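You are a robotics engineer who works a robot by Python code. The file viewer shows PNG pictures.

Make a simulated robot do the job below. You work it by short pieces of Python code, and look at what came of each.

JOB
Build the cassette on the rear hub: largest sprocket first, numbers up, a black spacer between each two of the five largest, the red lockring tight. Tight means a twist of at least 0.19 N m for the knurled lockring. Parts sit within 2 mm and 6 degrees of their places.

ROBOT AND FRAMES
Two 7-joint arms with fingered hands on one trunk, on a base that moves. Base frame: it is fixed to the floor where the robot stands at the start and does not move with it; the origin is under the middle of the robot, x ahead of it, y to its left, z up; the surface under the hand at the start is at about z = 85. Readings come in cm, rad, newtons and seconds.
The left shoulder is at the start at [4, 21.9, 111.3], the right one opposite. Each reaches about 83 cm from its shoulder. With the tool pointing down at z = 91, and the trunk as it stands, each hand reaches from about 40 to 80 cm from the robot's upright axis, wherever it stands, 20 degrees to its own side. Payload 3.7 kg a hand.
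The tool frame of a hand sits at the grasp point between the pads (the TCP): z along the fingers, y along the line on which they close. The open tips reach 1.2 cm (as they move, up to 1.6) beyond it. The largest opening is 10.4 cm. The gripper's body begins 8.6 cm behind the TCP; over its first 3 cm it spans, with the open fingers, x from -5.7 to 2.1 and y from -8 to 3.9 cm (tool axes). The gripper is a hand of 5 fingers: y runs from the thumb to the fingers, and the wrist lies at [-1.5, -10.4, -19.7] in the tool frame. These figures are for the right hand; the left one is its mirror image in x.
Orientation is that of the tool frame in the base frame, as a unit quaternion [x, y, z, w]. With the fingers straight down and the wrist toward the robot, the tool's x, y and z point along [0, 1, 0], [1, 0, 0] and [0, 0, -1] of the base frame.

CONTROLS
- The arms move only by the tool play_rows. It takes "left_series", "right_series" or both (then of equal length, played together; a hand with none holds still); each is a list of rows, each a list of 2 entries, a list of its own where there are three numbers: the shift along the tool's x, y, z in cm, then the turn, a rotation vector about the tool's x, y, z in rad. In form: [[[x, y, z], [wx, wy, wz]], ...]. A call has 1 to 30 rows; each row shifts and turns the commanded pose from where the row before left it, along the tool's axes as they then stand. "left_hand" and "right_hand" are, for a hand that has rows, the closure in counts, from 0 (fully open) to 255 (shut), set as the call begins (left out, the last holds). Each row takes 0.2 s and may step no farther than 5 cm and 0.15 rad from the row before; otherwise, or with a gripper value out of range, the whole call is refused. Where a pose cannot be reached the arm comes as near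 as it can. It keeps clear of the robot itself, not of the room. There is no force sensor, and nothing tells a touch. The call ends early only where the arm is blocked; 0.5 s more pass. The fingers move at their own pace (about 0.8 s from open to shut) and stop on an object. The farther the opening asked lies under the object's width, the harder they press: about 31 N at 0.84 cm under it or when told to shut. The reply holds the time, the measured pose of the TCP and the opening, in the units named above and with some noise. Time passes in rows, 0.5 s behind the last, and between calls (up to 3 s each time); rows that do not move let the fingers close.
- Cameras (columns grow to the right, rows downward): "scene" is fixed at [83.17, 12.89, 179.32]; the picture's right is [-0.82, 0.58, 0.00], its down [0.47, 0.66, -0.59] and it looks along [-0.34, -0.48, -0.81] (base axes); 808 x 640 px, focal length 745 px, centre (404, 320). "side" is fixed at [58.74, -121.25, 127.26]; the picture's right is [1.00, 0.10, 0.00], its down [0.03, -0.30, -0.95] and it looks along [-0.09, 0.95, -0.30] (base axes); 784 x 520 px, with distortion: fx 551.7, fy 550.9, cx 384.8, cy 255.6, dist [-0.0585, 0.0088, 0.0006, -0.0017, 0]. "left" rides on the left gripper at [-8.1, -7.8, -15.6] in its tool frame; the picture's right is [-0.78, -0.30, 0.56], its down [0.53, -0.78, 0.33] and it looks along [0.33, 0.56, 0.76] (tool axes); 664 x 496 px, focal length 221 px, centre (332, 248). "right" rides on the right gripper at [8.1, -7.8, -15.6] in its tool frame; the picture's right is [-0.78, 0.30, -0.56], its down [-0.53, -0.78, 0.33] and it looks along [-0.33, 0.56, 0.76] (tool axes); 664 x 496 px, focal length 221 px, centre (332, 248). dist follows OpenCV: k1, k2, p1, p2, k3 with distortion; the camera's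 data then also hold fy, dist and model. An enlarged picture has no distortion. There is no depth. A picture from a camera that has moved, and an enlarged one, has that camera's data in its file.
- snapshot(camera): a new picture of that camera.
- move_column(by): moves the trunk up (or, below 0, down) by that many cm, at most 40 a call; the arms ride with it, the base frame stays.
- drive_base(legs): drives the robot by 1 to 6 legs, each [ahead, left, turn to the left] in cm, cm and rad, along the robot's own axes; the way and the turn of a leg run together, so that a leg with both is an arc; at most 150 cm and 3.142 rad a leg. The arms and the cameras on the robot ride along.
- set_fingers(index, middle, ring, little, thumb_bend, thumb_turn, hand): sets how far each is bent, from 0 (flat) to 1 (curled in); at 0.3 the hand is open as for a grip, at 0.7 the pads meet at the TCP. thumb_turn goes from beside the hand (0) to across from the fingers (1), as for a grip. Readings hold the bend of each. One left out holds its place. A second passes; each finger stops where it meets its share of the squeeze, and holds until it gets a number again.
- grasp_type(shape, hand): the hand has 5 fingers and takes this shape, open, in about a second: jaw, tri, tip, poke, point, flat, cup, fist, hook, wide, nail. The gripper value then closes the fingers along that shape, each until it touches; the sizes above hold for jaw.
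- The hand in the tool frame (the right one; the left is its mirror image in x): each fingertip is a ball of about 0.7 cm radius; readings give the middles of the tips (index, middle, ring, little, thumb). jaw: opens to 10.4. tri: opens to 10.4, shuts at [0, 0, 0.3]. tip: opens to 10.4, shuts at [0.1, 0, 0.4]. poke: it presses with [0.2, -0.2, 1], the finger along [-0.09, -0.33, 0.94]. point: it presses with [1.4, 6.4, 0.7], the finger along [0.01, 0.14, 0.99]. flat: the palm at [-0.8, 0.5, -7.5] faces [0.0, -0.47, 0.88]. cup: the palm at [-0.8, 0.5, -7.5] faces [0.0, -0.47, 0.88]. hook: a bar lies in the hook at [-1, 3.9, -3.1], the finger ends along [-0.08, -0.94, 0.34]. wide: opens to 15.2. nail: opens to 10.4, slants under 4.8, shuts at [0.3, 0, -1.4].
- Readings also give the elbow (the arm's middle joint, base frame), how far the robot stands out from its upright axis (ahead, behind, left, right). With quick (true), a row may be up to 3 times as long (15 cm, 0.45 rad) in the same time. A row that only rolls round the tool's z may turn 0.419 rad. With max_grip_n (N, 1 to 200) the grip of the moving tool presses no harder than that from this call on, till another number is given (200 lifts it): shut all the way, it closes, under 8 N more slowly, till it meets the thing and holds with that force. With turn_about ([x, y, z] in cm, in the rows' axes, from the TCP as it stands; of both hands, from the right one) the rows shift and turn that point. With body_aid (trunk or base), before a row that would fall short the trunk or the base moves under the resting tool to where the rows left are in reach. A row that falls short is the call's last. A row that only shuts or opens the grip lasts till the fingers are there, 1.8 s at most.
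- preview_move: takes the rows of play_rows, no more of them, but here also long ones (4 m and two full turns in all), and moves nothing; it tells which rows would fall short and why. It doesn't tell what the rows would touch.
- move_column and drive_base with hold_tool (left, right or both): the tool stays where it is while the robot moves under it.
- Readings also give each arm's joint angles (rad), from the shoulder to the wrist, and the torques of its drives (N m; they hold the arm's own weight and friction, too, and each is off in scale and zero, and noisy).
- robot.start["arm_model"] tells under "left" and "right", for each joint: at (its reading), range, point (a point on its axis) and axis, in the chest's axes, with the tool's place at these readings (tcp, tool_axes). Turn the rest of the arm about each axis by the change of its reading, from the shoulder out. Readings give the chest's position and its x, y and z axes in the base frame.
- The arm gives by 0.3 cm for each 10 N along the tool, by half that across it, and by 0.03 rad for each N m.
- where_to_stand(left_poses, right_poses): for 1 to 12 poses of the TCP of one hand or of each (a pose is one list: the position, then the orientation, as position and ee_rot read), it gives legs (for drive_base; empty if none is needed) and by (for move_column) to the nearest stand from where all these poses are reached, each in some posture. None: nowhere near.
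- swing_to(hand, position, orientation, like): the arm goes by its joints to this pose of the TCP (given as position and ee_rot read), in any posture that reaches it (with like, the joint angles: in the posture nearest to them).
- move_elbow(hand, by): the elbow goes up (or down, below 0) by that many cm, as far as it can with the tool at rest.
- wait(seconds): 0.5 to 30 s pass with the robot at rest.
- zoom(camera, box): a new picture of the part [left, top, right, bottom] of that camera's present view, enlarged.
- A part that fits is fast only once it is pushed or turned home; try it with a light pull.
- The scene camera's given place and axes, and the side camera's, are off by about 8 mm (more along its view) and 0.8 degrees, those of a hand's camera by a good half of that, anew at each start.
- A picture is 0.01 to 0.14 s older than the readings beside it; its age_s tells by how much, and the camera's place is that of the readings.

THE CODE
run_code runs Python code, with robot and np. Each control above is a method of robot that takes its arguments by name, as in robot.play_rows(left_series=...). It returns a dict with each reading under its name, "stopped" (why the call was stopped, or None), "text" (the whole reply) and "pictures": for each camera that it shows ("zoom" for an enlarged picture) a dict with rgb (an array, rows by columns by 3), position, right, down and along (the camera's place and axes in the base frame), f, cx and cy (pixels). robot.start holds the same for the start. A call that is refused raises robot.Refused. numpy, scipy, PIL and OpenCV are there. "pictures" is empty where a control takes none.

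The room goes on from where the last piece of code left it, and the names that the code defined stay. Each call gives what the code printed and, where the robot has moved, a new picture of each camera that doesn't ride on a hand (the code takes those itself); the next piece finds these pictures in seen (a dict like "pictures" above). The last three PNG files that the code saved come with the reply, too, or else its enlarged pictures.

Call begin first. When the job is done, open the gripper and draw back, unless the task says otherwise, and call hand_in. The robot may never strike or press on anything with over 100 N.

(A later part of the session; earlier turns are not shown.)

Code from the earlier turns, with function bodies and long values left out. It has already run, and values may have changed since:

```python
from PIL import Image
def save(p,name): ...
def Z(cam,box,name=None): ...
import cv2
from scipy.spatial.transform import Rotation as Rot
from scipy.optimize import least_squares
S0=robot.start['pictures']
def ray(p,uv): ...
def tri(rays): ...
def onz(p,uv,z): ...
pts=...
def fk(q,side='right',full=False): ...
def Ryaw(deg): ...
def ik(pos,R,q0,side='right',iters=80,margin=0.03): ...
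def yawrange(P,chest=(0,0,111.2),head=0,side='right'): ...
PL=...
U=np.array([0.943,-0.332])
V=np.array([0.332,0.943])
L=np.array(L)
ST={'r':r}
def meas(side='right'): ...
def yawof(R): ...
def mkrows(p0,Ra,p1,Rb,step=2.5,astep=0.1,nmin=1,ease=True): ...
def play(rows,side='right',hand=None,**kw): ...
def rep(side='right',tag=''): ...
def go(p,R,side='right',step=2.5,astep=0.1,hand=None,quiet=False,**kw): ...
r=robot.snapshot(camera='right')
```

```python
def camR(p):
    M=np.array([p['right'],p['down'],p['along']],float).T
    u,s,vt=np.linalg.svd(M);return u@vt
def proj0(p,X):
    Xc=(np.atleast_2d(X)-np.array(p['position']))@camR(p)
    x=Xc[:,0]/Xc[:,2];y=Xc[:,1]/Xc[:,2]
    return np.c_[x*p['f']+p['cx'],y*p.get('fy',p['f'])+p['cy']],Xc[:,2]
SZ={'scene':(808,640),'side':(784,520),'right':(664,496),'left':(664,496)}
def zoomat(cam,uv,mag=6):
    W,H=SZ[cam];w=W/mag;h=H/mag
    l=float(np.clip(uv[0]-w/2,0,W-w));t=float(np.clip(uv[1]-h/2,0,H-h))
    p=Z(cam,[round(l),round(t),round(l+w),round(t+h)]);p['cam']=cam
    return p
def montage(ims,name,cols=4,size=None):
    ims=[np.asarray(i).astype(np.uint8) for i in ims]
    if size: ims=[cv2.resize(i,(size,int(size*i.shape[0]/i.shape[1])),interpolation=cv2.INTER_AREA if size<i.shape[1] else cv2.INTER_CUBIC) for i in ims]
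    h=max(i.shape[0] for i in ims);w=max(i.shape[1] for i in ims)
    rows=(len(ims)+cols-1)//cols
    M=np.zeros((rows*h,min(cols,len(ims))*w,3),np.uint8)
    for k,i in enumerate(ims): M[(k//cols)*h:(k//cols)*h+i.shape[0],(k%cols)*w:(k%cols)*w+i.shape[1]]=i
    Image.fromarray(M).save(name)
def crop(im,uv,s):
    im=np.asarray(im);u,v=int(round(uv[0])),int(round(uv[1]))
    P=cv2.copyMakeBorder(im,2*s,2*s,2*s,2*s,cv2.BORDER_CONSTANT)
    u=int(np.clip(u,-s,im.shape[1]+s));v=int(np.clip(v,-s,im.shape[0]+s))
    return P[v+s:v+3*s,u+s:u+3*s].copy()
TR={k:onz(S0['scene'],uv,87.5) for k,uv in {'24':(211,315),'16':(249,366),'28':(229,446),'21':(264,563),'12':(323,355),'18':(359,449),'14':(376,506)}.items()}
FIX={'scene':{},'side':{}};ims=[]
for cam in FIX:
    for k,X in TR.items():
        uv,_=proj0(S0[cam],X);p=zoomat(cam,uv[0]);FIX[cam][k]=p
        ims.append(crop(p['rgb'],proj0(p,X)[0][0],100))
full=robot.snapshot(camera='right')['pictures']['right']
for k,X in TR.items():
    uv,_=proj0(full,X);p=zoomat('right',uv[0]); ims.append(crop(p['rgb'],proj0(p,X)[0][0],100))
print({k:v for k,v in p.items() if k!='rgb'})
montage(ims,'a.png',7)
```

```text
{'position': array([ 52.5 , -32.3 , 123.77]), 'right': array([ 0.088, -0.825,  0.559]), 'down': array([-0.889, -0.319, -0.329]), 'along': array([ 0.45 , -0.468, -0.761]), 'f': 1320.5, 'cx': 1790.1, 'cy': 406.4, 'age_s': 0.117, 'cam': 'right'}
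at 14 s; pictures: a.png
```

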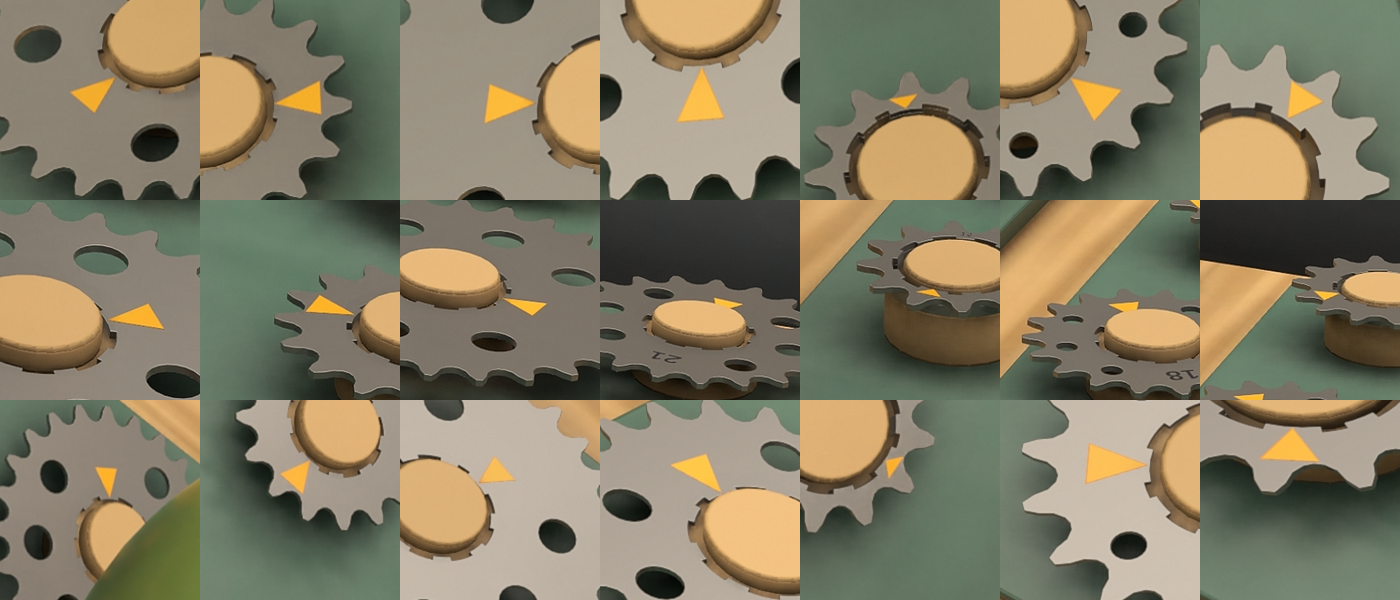

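```python
def findtri(p,X,rad=70):
    im=np.asarray(p['rgb']).astype(float);im=cv2.GaussianBlur(im,(0,0),0.6)
    uv=proj0(p,X)[0][0]
    R_,G_,B_=im[...,0],im[...,1],im[...,2]
    m=((R_>205)&(R_-B_>140)&(G_>140)&(G_-B_>92)).astype(np.uint8)
    m=cv2.morphologyEx(m,cv2.MORPH_OPEN,np.ones((2,2),np.uint8))
    n,lab,st,ce=cv2.connectedComponentsWithStats(m)
    best=None
    for i in range(1,n):
        d=np.linalg.norm(ce[i]-uv)
        if st[i,4]>25 and d<rad and (best is None or st[i,4]>st[best,4]):best=i
    if best is None:return None
    mm=cv2.dilate((lab==best).astype(np.uint8),np.ones((5,5),np.uint8))>0
    c=(R_-B_); hi=np.median(c[lab==best]); 
    ring=(cv2.dilate(mm.astype(np.uint8),np.ones((5,5),np.uint8))>0)&~mm
    lo=np.median(c[ring])
    w=np.clip((c-lo)/(hi-lo),0,1)*mm; w=np.clip((w-0.3)/0.4,0,1)
    ys,xs=np.mgrid[:im.shape[0],:im.shape[1]]
    return np.array([(w*xs).sum()/w.sum()+0.5,(w*ys).sum()/w.sum()+0.5]),w.sum()
VIEWS=[]
def collect(side='right'):
    r=robot.wait(seconds=0.5);ST['r']=r
    full=robot.snapshot(camera=side)['pictures'][side]
    v={'pose':meas(side),'full':full,'z':{},'side':side}
    for k,X in TR.items():
        uv,d=proj0(full,X);uv=uv[0]
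        if d[0]>5 and 10<uv[0]<654 and 10<uv[1]<486:
            v['z'][k]=zoomat(side,uv)
    VIEWS.append(v);return v
collect()
for P,y in [((66,-50,97),-15),((70,-40,96),-45),((72,-30,96),-10),((66,-30,97),30),((62,-50,98),20),((62,-42,98),-75)]:
    go(P,Ryaw(y)); collect()
ims=[]
for v in VIEWS:
    for k in TR:
        if k in v['z']:
            p=v['z'][k];f=findtri(p,TR[k]);im=np.array(p['rgb']).copy()
            if f: cv2.drawMarker(im,(int(f[0][0]),int(f[0][1])),(0,0,255),0,10)
            ims.append(crop(im,proj0(p,TR[k])[0][0],80))
        else: ims.append(np.zeros((160,160,3)))
montage(ims,'a.png',7)
```

```text
go right [ 66. -50.  97.] err [-0.1   0.26 -0.04] [0.273 0.209 0.137] q [ 1.279  1.33  -1.22   1.433  1.185 -1.054  0.534]
go right [ 70. -40.  96.] err [ 0.1  -0.11 -0.06] [-0.106 -0.044 -0.333] q [ 1.379  0.998 -1.332  1.428  0.827 -1.464  1.33 ]
go right [ 72. -30.  96.] err [ 0.21  0.03 -0.01] [ 0.116  0.396 -0.139] q [ 1.382  0.935 -1.33   1.471  0.97  -1.208  0.878]
go right [ 66. -30.  97.] err [-0.06  0.01 -0.04] [-0.031 -0.511  0.155] q [ 1.311  1.152 -1.251  1.6    1.452 -1.     0.012]
go right [ 62. -50.  98.] err [-0.08  0.09  0.07] [-0.066 -0.094 -0.05 ] q [ 1.211  1.438 -1.147  1.368  1.735 -1.018 -0.377]
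go right [ 62. -42.  98.] err [ 0.13 -0.14 -0.13] [0.197 0.257 0.288] q [ 1.347  1.073 -1.26   1.625  0.845 -1.89   1.805]
at 34 s; pictures: scene, side, a.png
```

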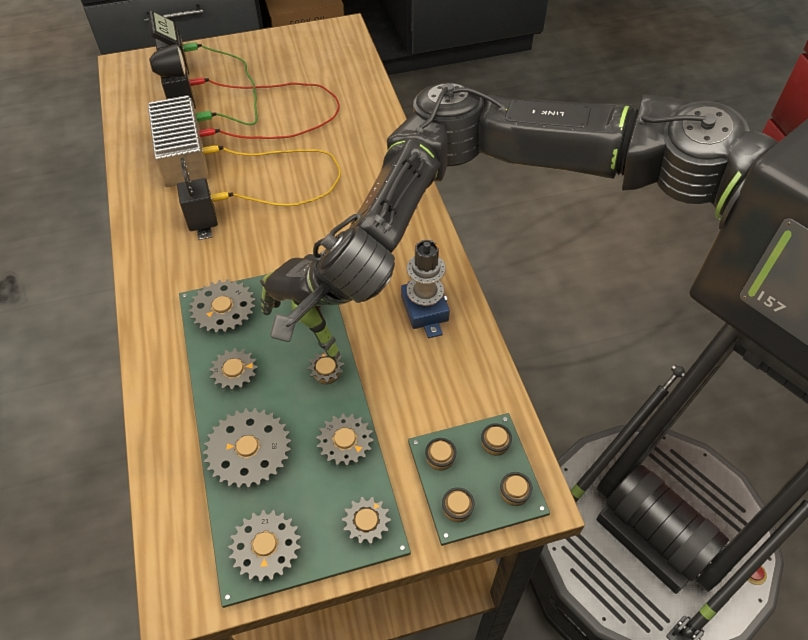

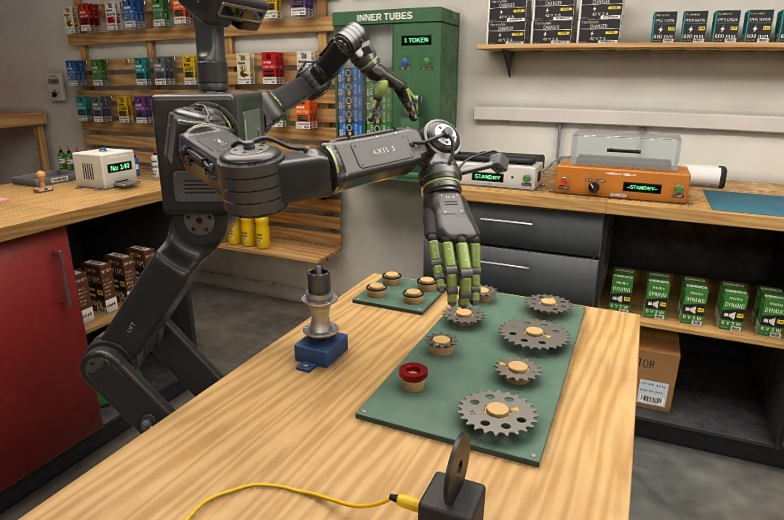

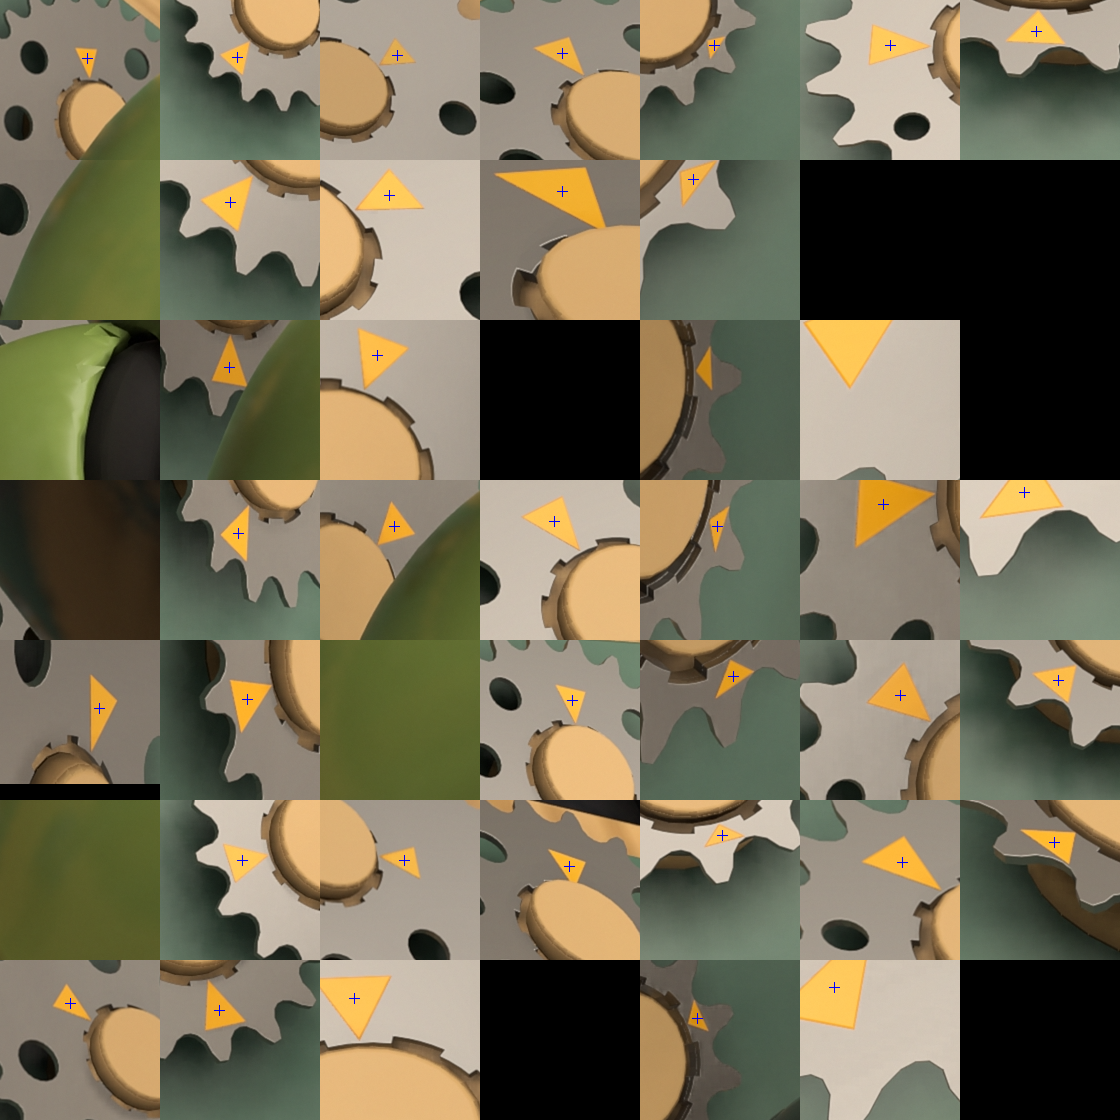

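```python
CAL={c:np.zeros(6) for c in SZ}
def campose(p,d=None):
    d=CAL[p['cam']] if d is None else d
    if '_R' not in p: p['_R']=camR(p)
    R=p['_R'];return np.array(p['position'])+R@d[:3],R@Rot.from_rotvec(d[3:]).as_matrix()
def proj(p,X,d=None):
    o,R=campose(p,d);Xc=(np.atleast_2d(X)-o)@R
    return np.c_[Xc[:,0]/Xc[:,2]*p['f']+p['cx'],Xc[:,1]/Xc[:,2]*p.get('fy',p['f'])+p['cy']]
def cray(p,uv):
    o,R=campose(p);d=R@np.array([(uv[0]-p['cx'])/p['f'],(uv[1]-p['cy'])/p.get('fy',p['f']),1]);return o,d/np.linalg.norm(d)
def conz(p,uv,z):
    o,d=cray(p,uv);return o+d*(z-o[2])/d[2]
OBS=[]
skip={(5,'21'),('side','21'),('side','18')}
for i,v in enumerate(VIEWS):
    for k,p in v['z'].items():
        f=findtri(p,TR[k],120)
        if f and (i,k) not in skip: OBS.append((p,k,f[0],i))
for cam in FIX:
    for k,p in FIX[cam].items():
        f=findtri(p,TR[k])
        if f and (cam,k) not in skip: OBS.append((p,k,f[0],cam))
def BA(OBS,P0,cams=('right','scene','side'),pv=(0.02,0.0008),verbose=True):
    keys=list(P0);vids=sorted({o[3] for o in OBS if not isinstance(o[3],str)})
    x0=np.r_[np.concatenate([CAL[c] for c in cams]),np.concatenate([P0[k] for k in keys]),np.zeros(6*len(vids))]
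    nc=6*len(cams);nk=3*len(keys)
    def un(x): return {c:x[6*i:6*i+6] for i,c in enumerate(cams)},{k:x[nc+3*i:nc+3*i+3] for i,k in enumerate(keys)},{v:x[nc+nk+6*i:nc+nk+6*i+6] for i,v in enumerate(vids)}
    def res(x):
        C,P,Vv=un(x);out=[]
        for p,k,uv,vi in OBS:
            d=C[p['cam']]+(Vv[vi] if vi in Vv else 0)
            out.append((proj(p,P[k],d)[0]-uv)/0.7)
        for c in cams: out.append(C[c]/np.r_[.8,.8,1.2,.014,.014,.014])
        for v in vids: out.append(Vv[v]/np.r_[[pv[0]]*3,[pv[1]]*3])
        return np.concatenate(out)
    s=least_squares(res,x0,loss='soft_l1',x_scale='jac')
    C,P,Vv=un(s.x);e=res(s.x)[:2*len(OBS)].reshape(-1,2)*0.7
    sd=np.sqrt(np.diag(np.linalg.inv(s.jac.T@s.jac)))
    if verbose:
        print('rms',np.sqrt((e**2).mean()),'big',[(o[3],o[1],ee.round(1)) for o,ee in zip(OBS,e) if np.abs(ee).max()>1.2])
        for i,c in enumerate(cams):print(c,C[c][:3],np.degrees(C[c][3:]),'sd',sd[6*i:6*i+3],np.degrees(sd[6*i+3:6*i+6]))
        for i,k in enumerate(keys):print(k,P[k],sd[nc+3*i:nc+3*i+3])
        for v in vids:print(v,Vv[v][:3],np.degrees(Vv[v][3:]))
    return C,P
C,P=BA(OBS,TR)
```

```text
rms 0.25401049624116495 big []
right [0.485 0.313 0.2  ] [-0.002 -0.497  0.058] sd [0.325 0.191 0.438] [0.074 0.073 0.099]
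scene [-0.569  0.045 -0.15 ] [-0.032  0.053  0.002] sd [0.288 0.393 0.485] [0.128 0.155 0.113]
side [-0.163 -0.315  0.02 ] [ 0.031 -0.04   0.16 ] sd [0.181 0.562 0.257] [0.114 0.113 0.142]
24 [ 69.07  -59.395  87.651] [0.046 0.052 0.579]
16 [ 68.554 -47.569  87.669] [0.034 0.034 0.579]
28 [ 76.953 -37.738  87.661] [0.041 0.038 0.58 ]
21 [ 80.787 -21.154  87.671] [0.059 0.052 0.582]
12 [ 58.899 -42.786  88.01 ] [0.03  0.028 0.578]
18 [ 62.874 -27.469  87.707] [0.039 0.031 0.579]
14 [ 65.51  -19.223  88.03 ] [0.049 0.041 0.581]
0 [ 0.009 -0.003 -0.023] [-0.004  0.03   0.012]
1 [ 0.014  0.028 -0.007] [-0.044  0.019 -0.025]
2 [-0.025  0.013  0.01 ] [-0.04  -0.017  0.025]
3 [ 0.036  0.002 -0.004] [-0.001  0.042  0.029]
4 [-0.007 -0.003 -0.007] [ 0.014 -0.068 -0.056]
5 [ 0.002 -0.044  0.014] [ 0.145  0.014 -0.006]
6 [-0.03  -0.004  0.013] [ 0.01  -0.054  0.006]
at 34 s; pictures: none, as the robot has not moved
```

```python
CAL.update(C);TR.update(P)
def Rtilt(yaw,ax=0,ay=0): return Ryaw(yaw)@Rot.from_rotvec(np.radians([ax,ay,0])).as_matrix()
n0=len(VIEWS)
for Pp,R in [((66,-42,102),Rtilt(-30,0,25)),((66,-42,102),Rtilt(-20,25,10)),((66,-42,104),Rtilt(-15,0,-22)),((66,-44,103),Rtilt(-15,-22,0)),((66,-40,104),Rtilt(10,20,30))]:
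    go(Pp,R); collect()
ims=[]
for i,v in enumerate(VIEWS):
    if i<n0: continue
    for k in TR:
        if k in v['z']:
            p=v['z'][k];f=findtri(p,TR[k],120);im=np.array(p['rgb']).copy()
            if f: cv2.drawMarker(im,(int(f[0][0]),int(f[0][1])),(0,0,255),0,10); OBS.append((p,k,f[0],i))
            ims.append(crop(im,proj(p,TR[k])[0],80))
        else: ims.append(np.zeros((160,160,3)))
montage(ims,'a.png',7)
C,P=BA(OBS,TR)
```

```text
go right [ 66. -42. 102.] err [-0.06  0.1  -0.05] [-0.206 -0.306 -0.228] q [ 1.218  1.41  -1.115  1.677  1.211 -0.976  1.117]
go right [ 66. -42. 102.] err [-0.05 -0.19 -0.06] [ 0.284 -0.087  0.421] q [ 1.51   1.038 -1.204  1.058  1.442 -1.562  0.503]
go right [ 66. -42. 104.] err [0.01 0.13 0.09] [-0.197  0.045 -0.231] q [ 1.546  1.094 -1.347  1.614  0.85  -1.581  0.686]
go right [ 66. -44. 103.] err [ 0.1  -0.09  0.22] [ 0.08   0.379 -0.052] q [ 1.326  1.457 -1.292  1.869  0.719 -0.948  1.049]
go right [ 66. -40. 104.] err [-0.18  0.04 -0.21] [ 0.015 -0.101 -0.132] q [ 1.511  0.969 -1.176  0.745  1.838 -1.593 -0.087]
rms 0.2638632610013462 big []
right [0.495 0.274 0.134] [ 0.007 -0.488  0.02 ] sd [0.042 0.033 0.053] [0.053 0.059 0.069]
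scene [-0.525  0.052 -0.279] [-0.008  0.036  0.003] sd [0.252 0.213 0.189] [0.116 0.134 0.097]
side [-0.135 -0.494 -0.019] [-0.034 -0.058  0.167] sd [0.155 0.18  0.197] [0.1   0.091 0.128]
24 [ 69.082 -59.385  87.739] [0.039 0.049 0.075]
16 [ 68.562 -47.561  87.746] [0.03  0.03  0.069]
28 [ 76.961 -37.725  87.729] [0.036 0.03  0.069]
21 [ 80.798 -21.128  87.733] [0.047 0.045 0.072]
12 [ 58.901 -42.779  88.087] [0.026 0.025 0.067]
18 [ 62.872 -27.454  87.757] [0.029 0.029 0.065]
14 [ 65.509 -19.201  88.075] [0.036 0.039 0.069]
0 [ 0.016  0.    -0.034] [-0.005  0.049  0.013]
1 [ 0.035  0.031 -0.01 ] [-0.047  0.024 -0.008]
2 [-0.017  0.014  0.009] [-0.057 -0.006  0.031]
3 [ 0.039  0.003 -0.007] [-0.01   0.055  0.037]
4 [-0.004 -0.    -0.005] [ 0.013 -0.049 -0.062]
5 [ 0.01  -0.042  0.016] [ 0.141  0.045 -0.009]
6 [-0.019  0.001  0.006] [-0.002 -0.036  0.007]
7 [ 0.018 -0.049  0.002] [ 0.076  0.032 -0.009]
8 [-0.099 -0.028  0.034] [ 0.04  -0.028  0.016]
9 [-0.009 -0.001 -0.028] [ 0.016 -0.064  0.008]
10 [0.    0.022 0.022] [-0.074  0.028 -0.02 ]
11 [-0.015  0.007 -0.006] [-0.018 -0.234 -0.017]
at 48 s; pictures: scene, side, a.png
```

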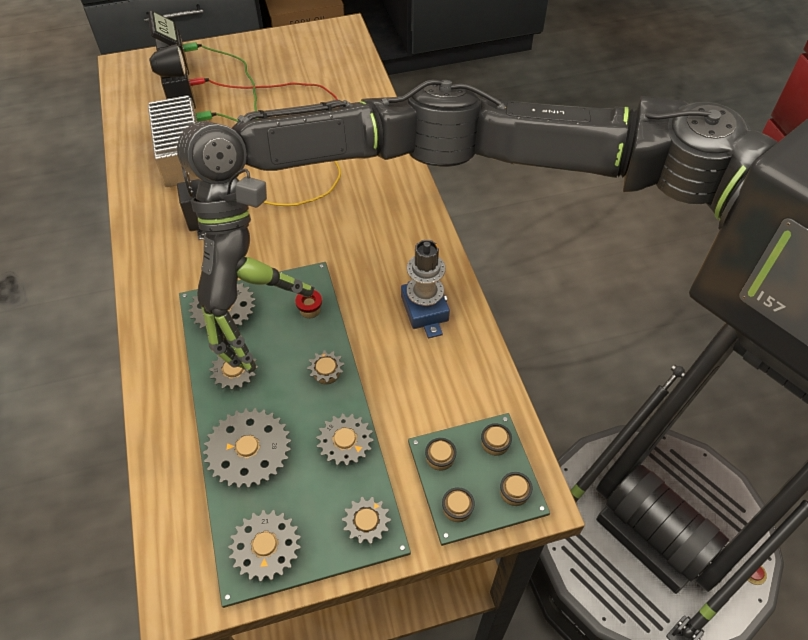

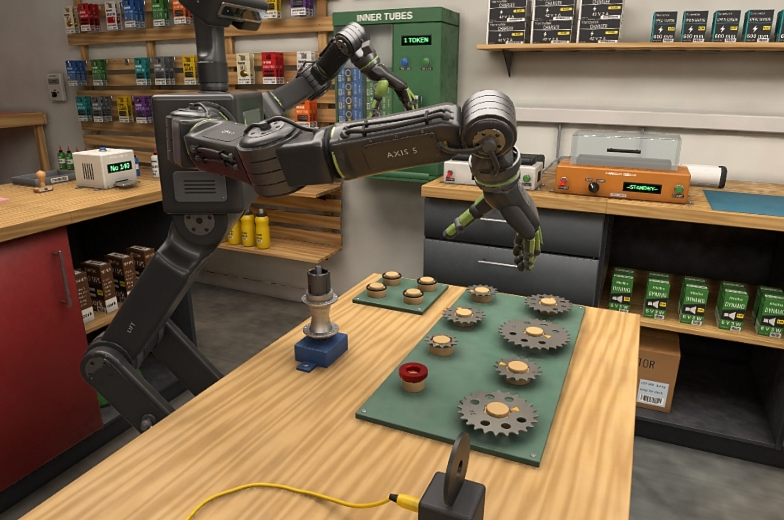

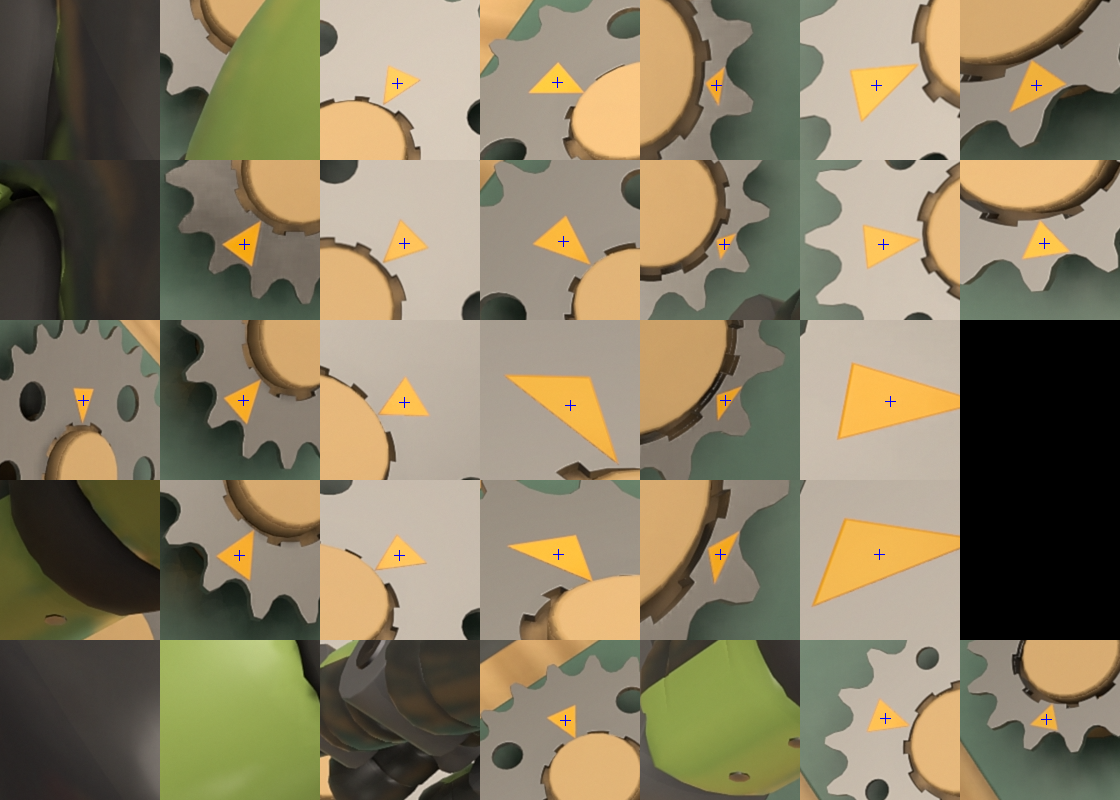

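```python
CAL.update(C);TR.update(P)
HUB=np.array([40.5,-42.7,99.6])
def look(cam,X,mag=6):
    if cam in('left','right'):
        full=robot.snapshot(camera=cam)['pictures'][cam]; full['cam']=cam
    else: full=dict(S0[cam]);full['cam']=cam
    return zoomat(cam,proj(full,X)[0],mag)
HV=[]
go([55,-42,108],Ryaw(-20))
for Pp,y in [((46.5,-50.5,104),-5),((42,-43,104),-30),((42,-43,104),30),((41,-43,104),80)]:
    go(Pp,Ryaw(y)); ST['r']=robot.wait(seconds=0.5); HV.append(look('right',HUB-[0,0,1]))
montage([p['rgb'] for p in HV],'a.png',2)
```

```text
go right [ 55. -42. 108.] err [-0.05  0.09  0.05] [ 0.263 -0.376  0.209] q [ 1.522  1.52  -1.164  2.004  1.204 -1.492  0.897]
go right [ 46.5 -50.5 104. ] err [ 0.11 -0.21  0.02] [-0.007 -0.162 -0.268] q [ 1.546  1.941 -1.309  2.004  1.497 -1.162  0.297]
go right [ 42. -43. 104.] err [0.02 0.04 0.09] [-0.313  0.084  0.158] q [ 1.497  1.932 -1.227  2.436  1.206 -1.461  1.14 ]
go right [ 42. -43. 104.] err [-0.09  0.05 -0.05] [0.271 0.24  0.254] q [ 1.614  2.012 -1.367  2.112  1.885 -1.175 -0.326]
go right [ 41. -43. 104.] err [ 0.07 -0.24 -0.16] [ 0.228 -0.02   0.016] q [ 1.641  1.798 -1.405  1.805  2.225 -1.585 -1.199]
at 62 s; pictures: scene, side, a.png
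```

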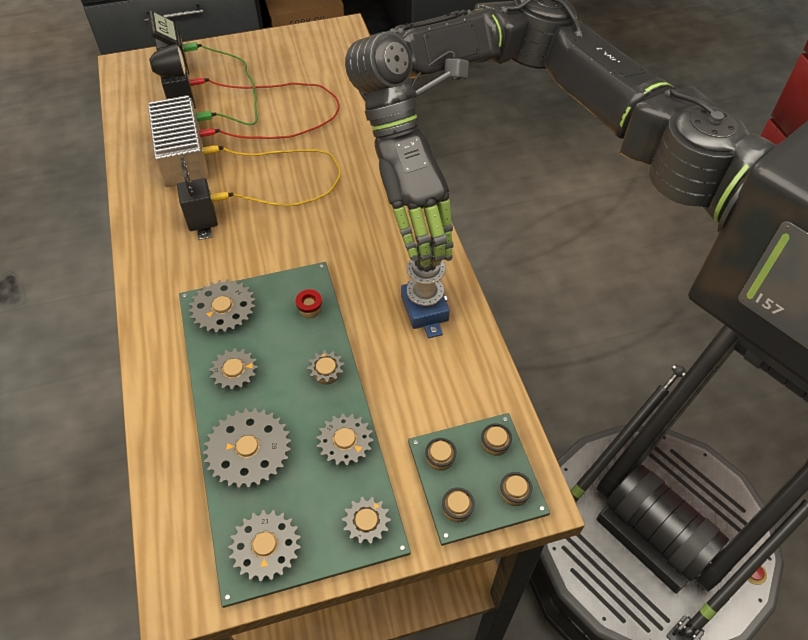

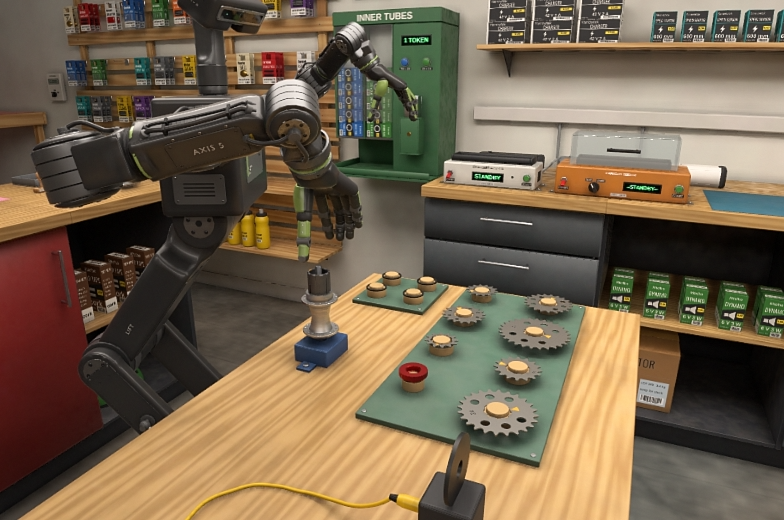

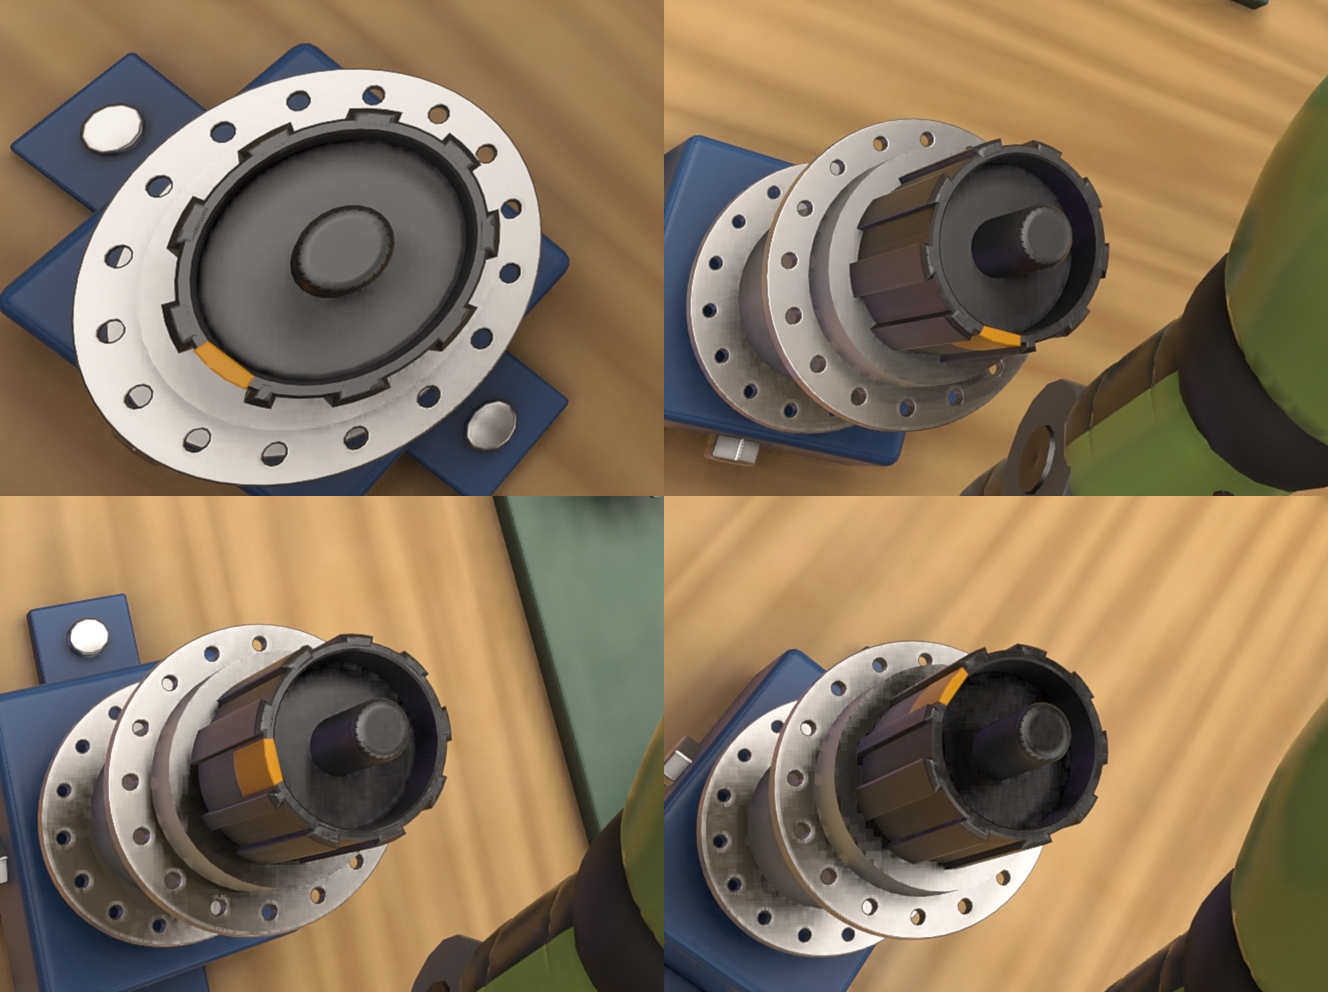

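```python
go([48,-50,110],Ryaw(0))
HF=[look('scene',HUB-[0,0,2.5]),look('side',HUB-[0,0,2.5])]
from scipy.ndimage import map_coordinates
def rectify(p,c,half=3.2,n=640,R=np.eye(3),d=None):
    g=(np.arange(n)+0.5)/n*2*half-half
    xx,yy=np.meshgrid(g,-g)
    X=np.array(c)+np.c_[xx.ravel(),yy.ravel(),np.zeros(n*n)]@R.T
    uv=proj(p,X,d).astype(np.float32)-0.5
    return cv2.remap(np.asarray(p['rgb']),uv[:,0].reshape(n,n),uv[:,1].reshape(n,n),cv2.INTER_CUBIC)
def circ(c,r,n=120,R=np.eye(3),a0=0,a1=360):
    a=np.radians(np.linspace(a0,a1,n,endpoint=False));return np.array(c)+np.c_[r*np.cos(a),r*np.sin(a),0*a]@R.T
def draw(p,curves,col=(0,255,0),im=None,d=None):
    im=np.array(p['rgb']).copy() if im is None else im
    for X in curves:
        for uv in proj(p,X,d)-0.5:
            if np.all(np.abs(uv)<5000): cv2.circle(im,(int(round(uv[0])),int(round(uv[1]))),0,col,-1)
    return im
# axle top centre, by hand
ax=tri([cray(HV[0],(343,248)),cray(HV[1],(1045-664,236)),cray(HV[2],(385,727-496)),cray(HV[3],(1046-664,730-496))]);print(ax)
mk=tri([cray(HV[0],(221,366)),cray(HV[1],(1001-664,336)),cray(HV[2],(272,762-496)),cray(HV[3],(955-664,687-496))]);print(mk)
c=np.r_[ax[0][:2],mk[0][2]]
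montage([rectify(p,c,2.4,480) for p in HV+HF],'a.png',3)
montage([draw(p,[circ(c,1.6),circ(ax[0],.5,40)]) for p in HF],'b.png',2)
```

```text
go right [ 48. -50. 110.] err [0.09 0.11 0.21] [-0.405 -0.243 -0.243] q [ 1.55   1.829 -1.11   1.899  1.587 -1.349  0.202]
(array([ 40.531, -42.773, 100.42 ]), [np.float64(0.08910976608678625), np.float64(0.05759075578257436), np.float64(0.07484409292244375), np.float64(0.05432423733347137)])
(array([ 39.101, -42.295,  99.541]), [np.float64(0.1049840099719496), np.float64(0.040661218905493235), np.float64(0.025396306551366155), np.float64(0.08063009887168045)])
at 66 s; pictures: scene, side, a.png, b.png
```

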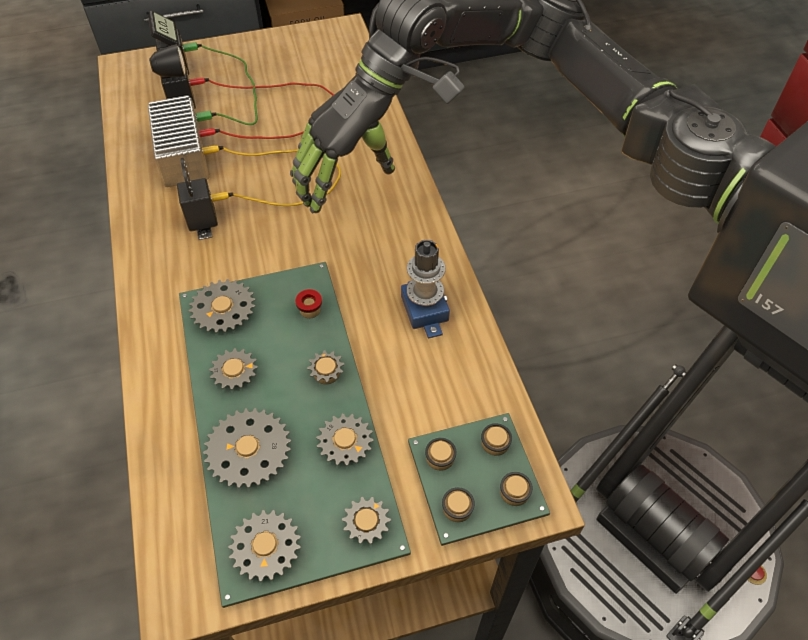

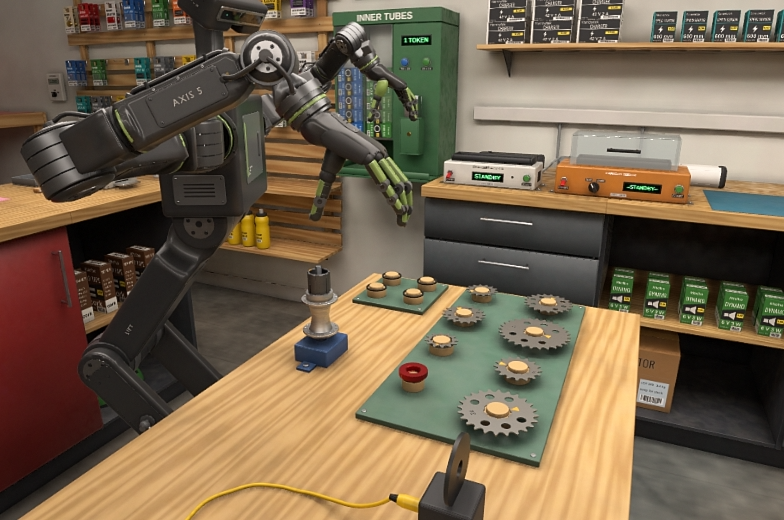

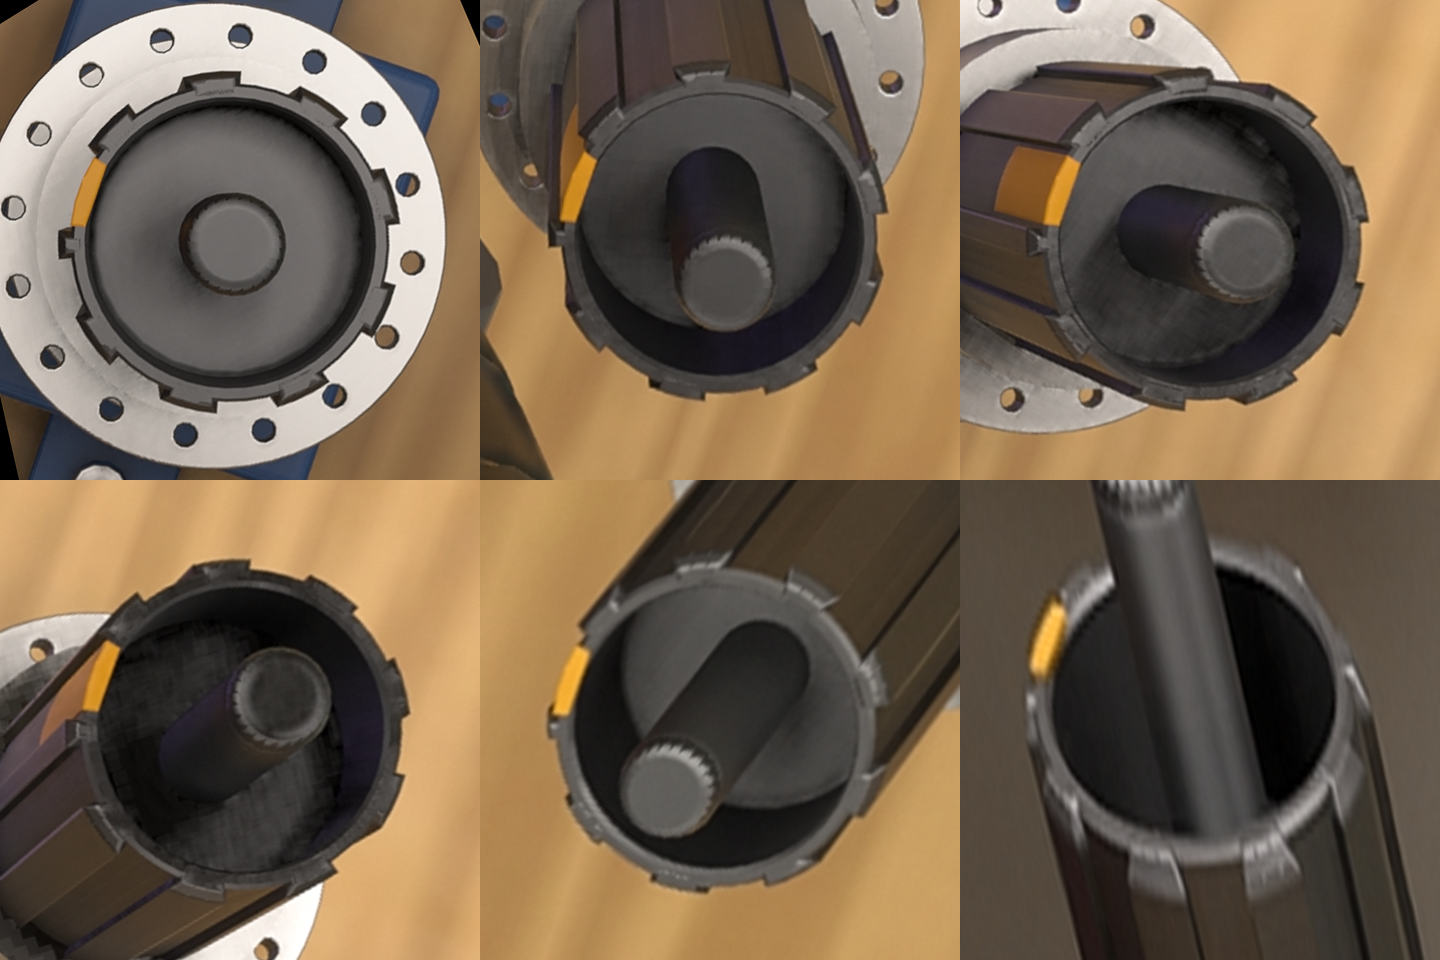

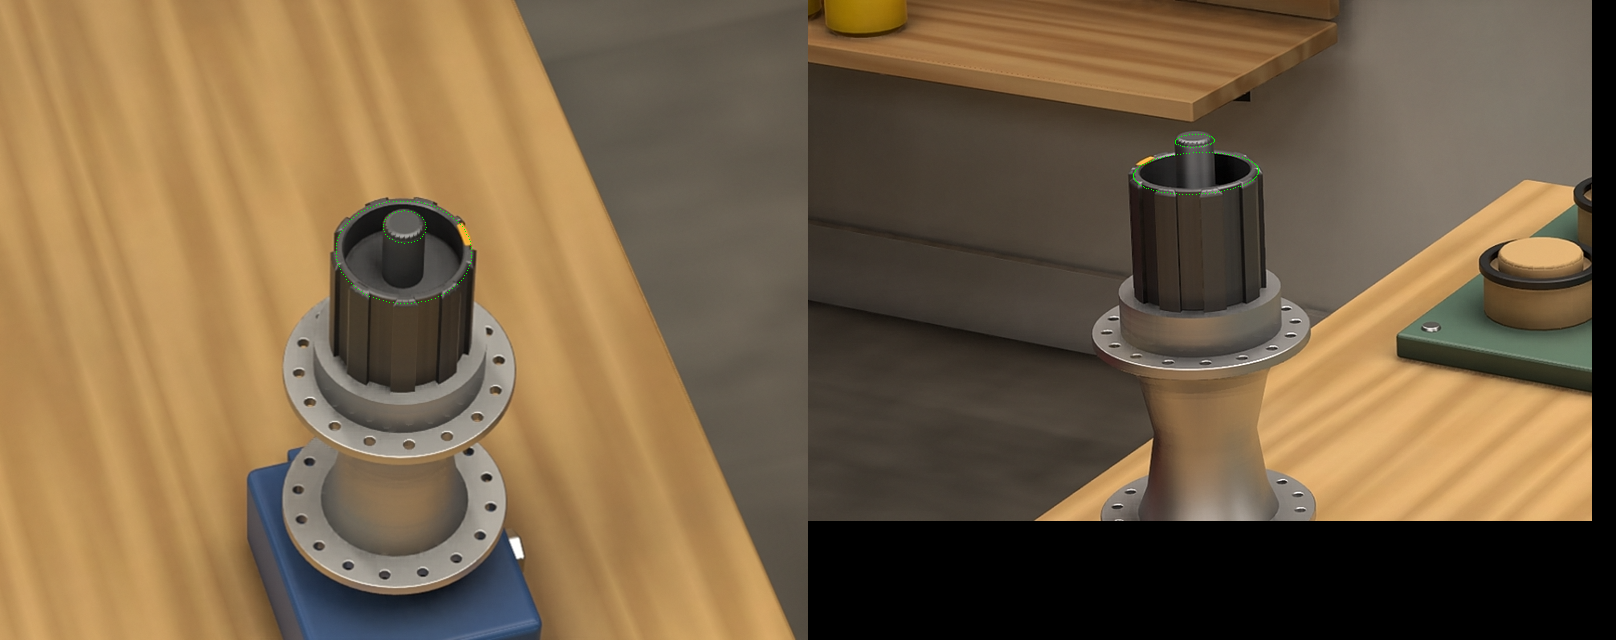

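```python
SP={k:np.r_[conz(dict(S0['scene'],cam='scene'),np.array(pts[k][0])+[0,1.2],TR[k][2])] for k in TR}
SV={}
for k in ['28','24','21','18','16','14','12']:
    SV[k]=look('scene',SP[k],6); print(k,SP[k],np.degrees(np.arctan2(*(TR[k]-SP[k])[[1,0]])))
montage([rectify(SV[k],SP[k],{'28':6.2,'24':5.5,'21':4.8,'18':4.2,'16':3.8,'14':3.4,'12':3.}[k],500) for k in SV],'a.png',3)
montage([rectify(SV[k],SP[k],2.2,700) for k in ['21','14']],'b.png',2)
```

```text
28 [ 75.111 -36.494  87.729] -33.63760342909772
24 [ 66.712 -60.017  87.739] 14.93819388850526
21 [ 79.594 -23.363  87.733] 61.687985891296194
18 [ 63.656 -29.688  87.757] 109.33606889937269
16 [ 70.751 -48.627  87.746] 154.04047844968017
14 [ 67.604 -18.387  88.075] -158.75052105955922
12 [ 59.733 -40.918  88.087] -114.10681714297387
at 66 s; pictures: a.png, b.png
```

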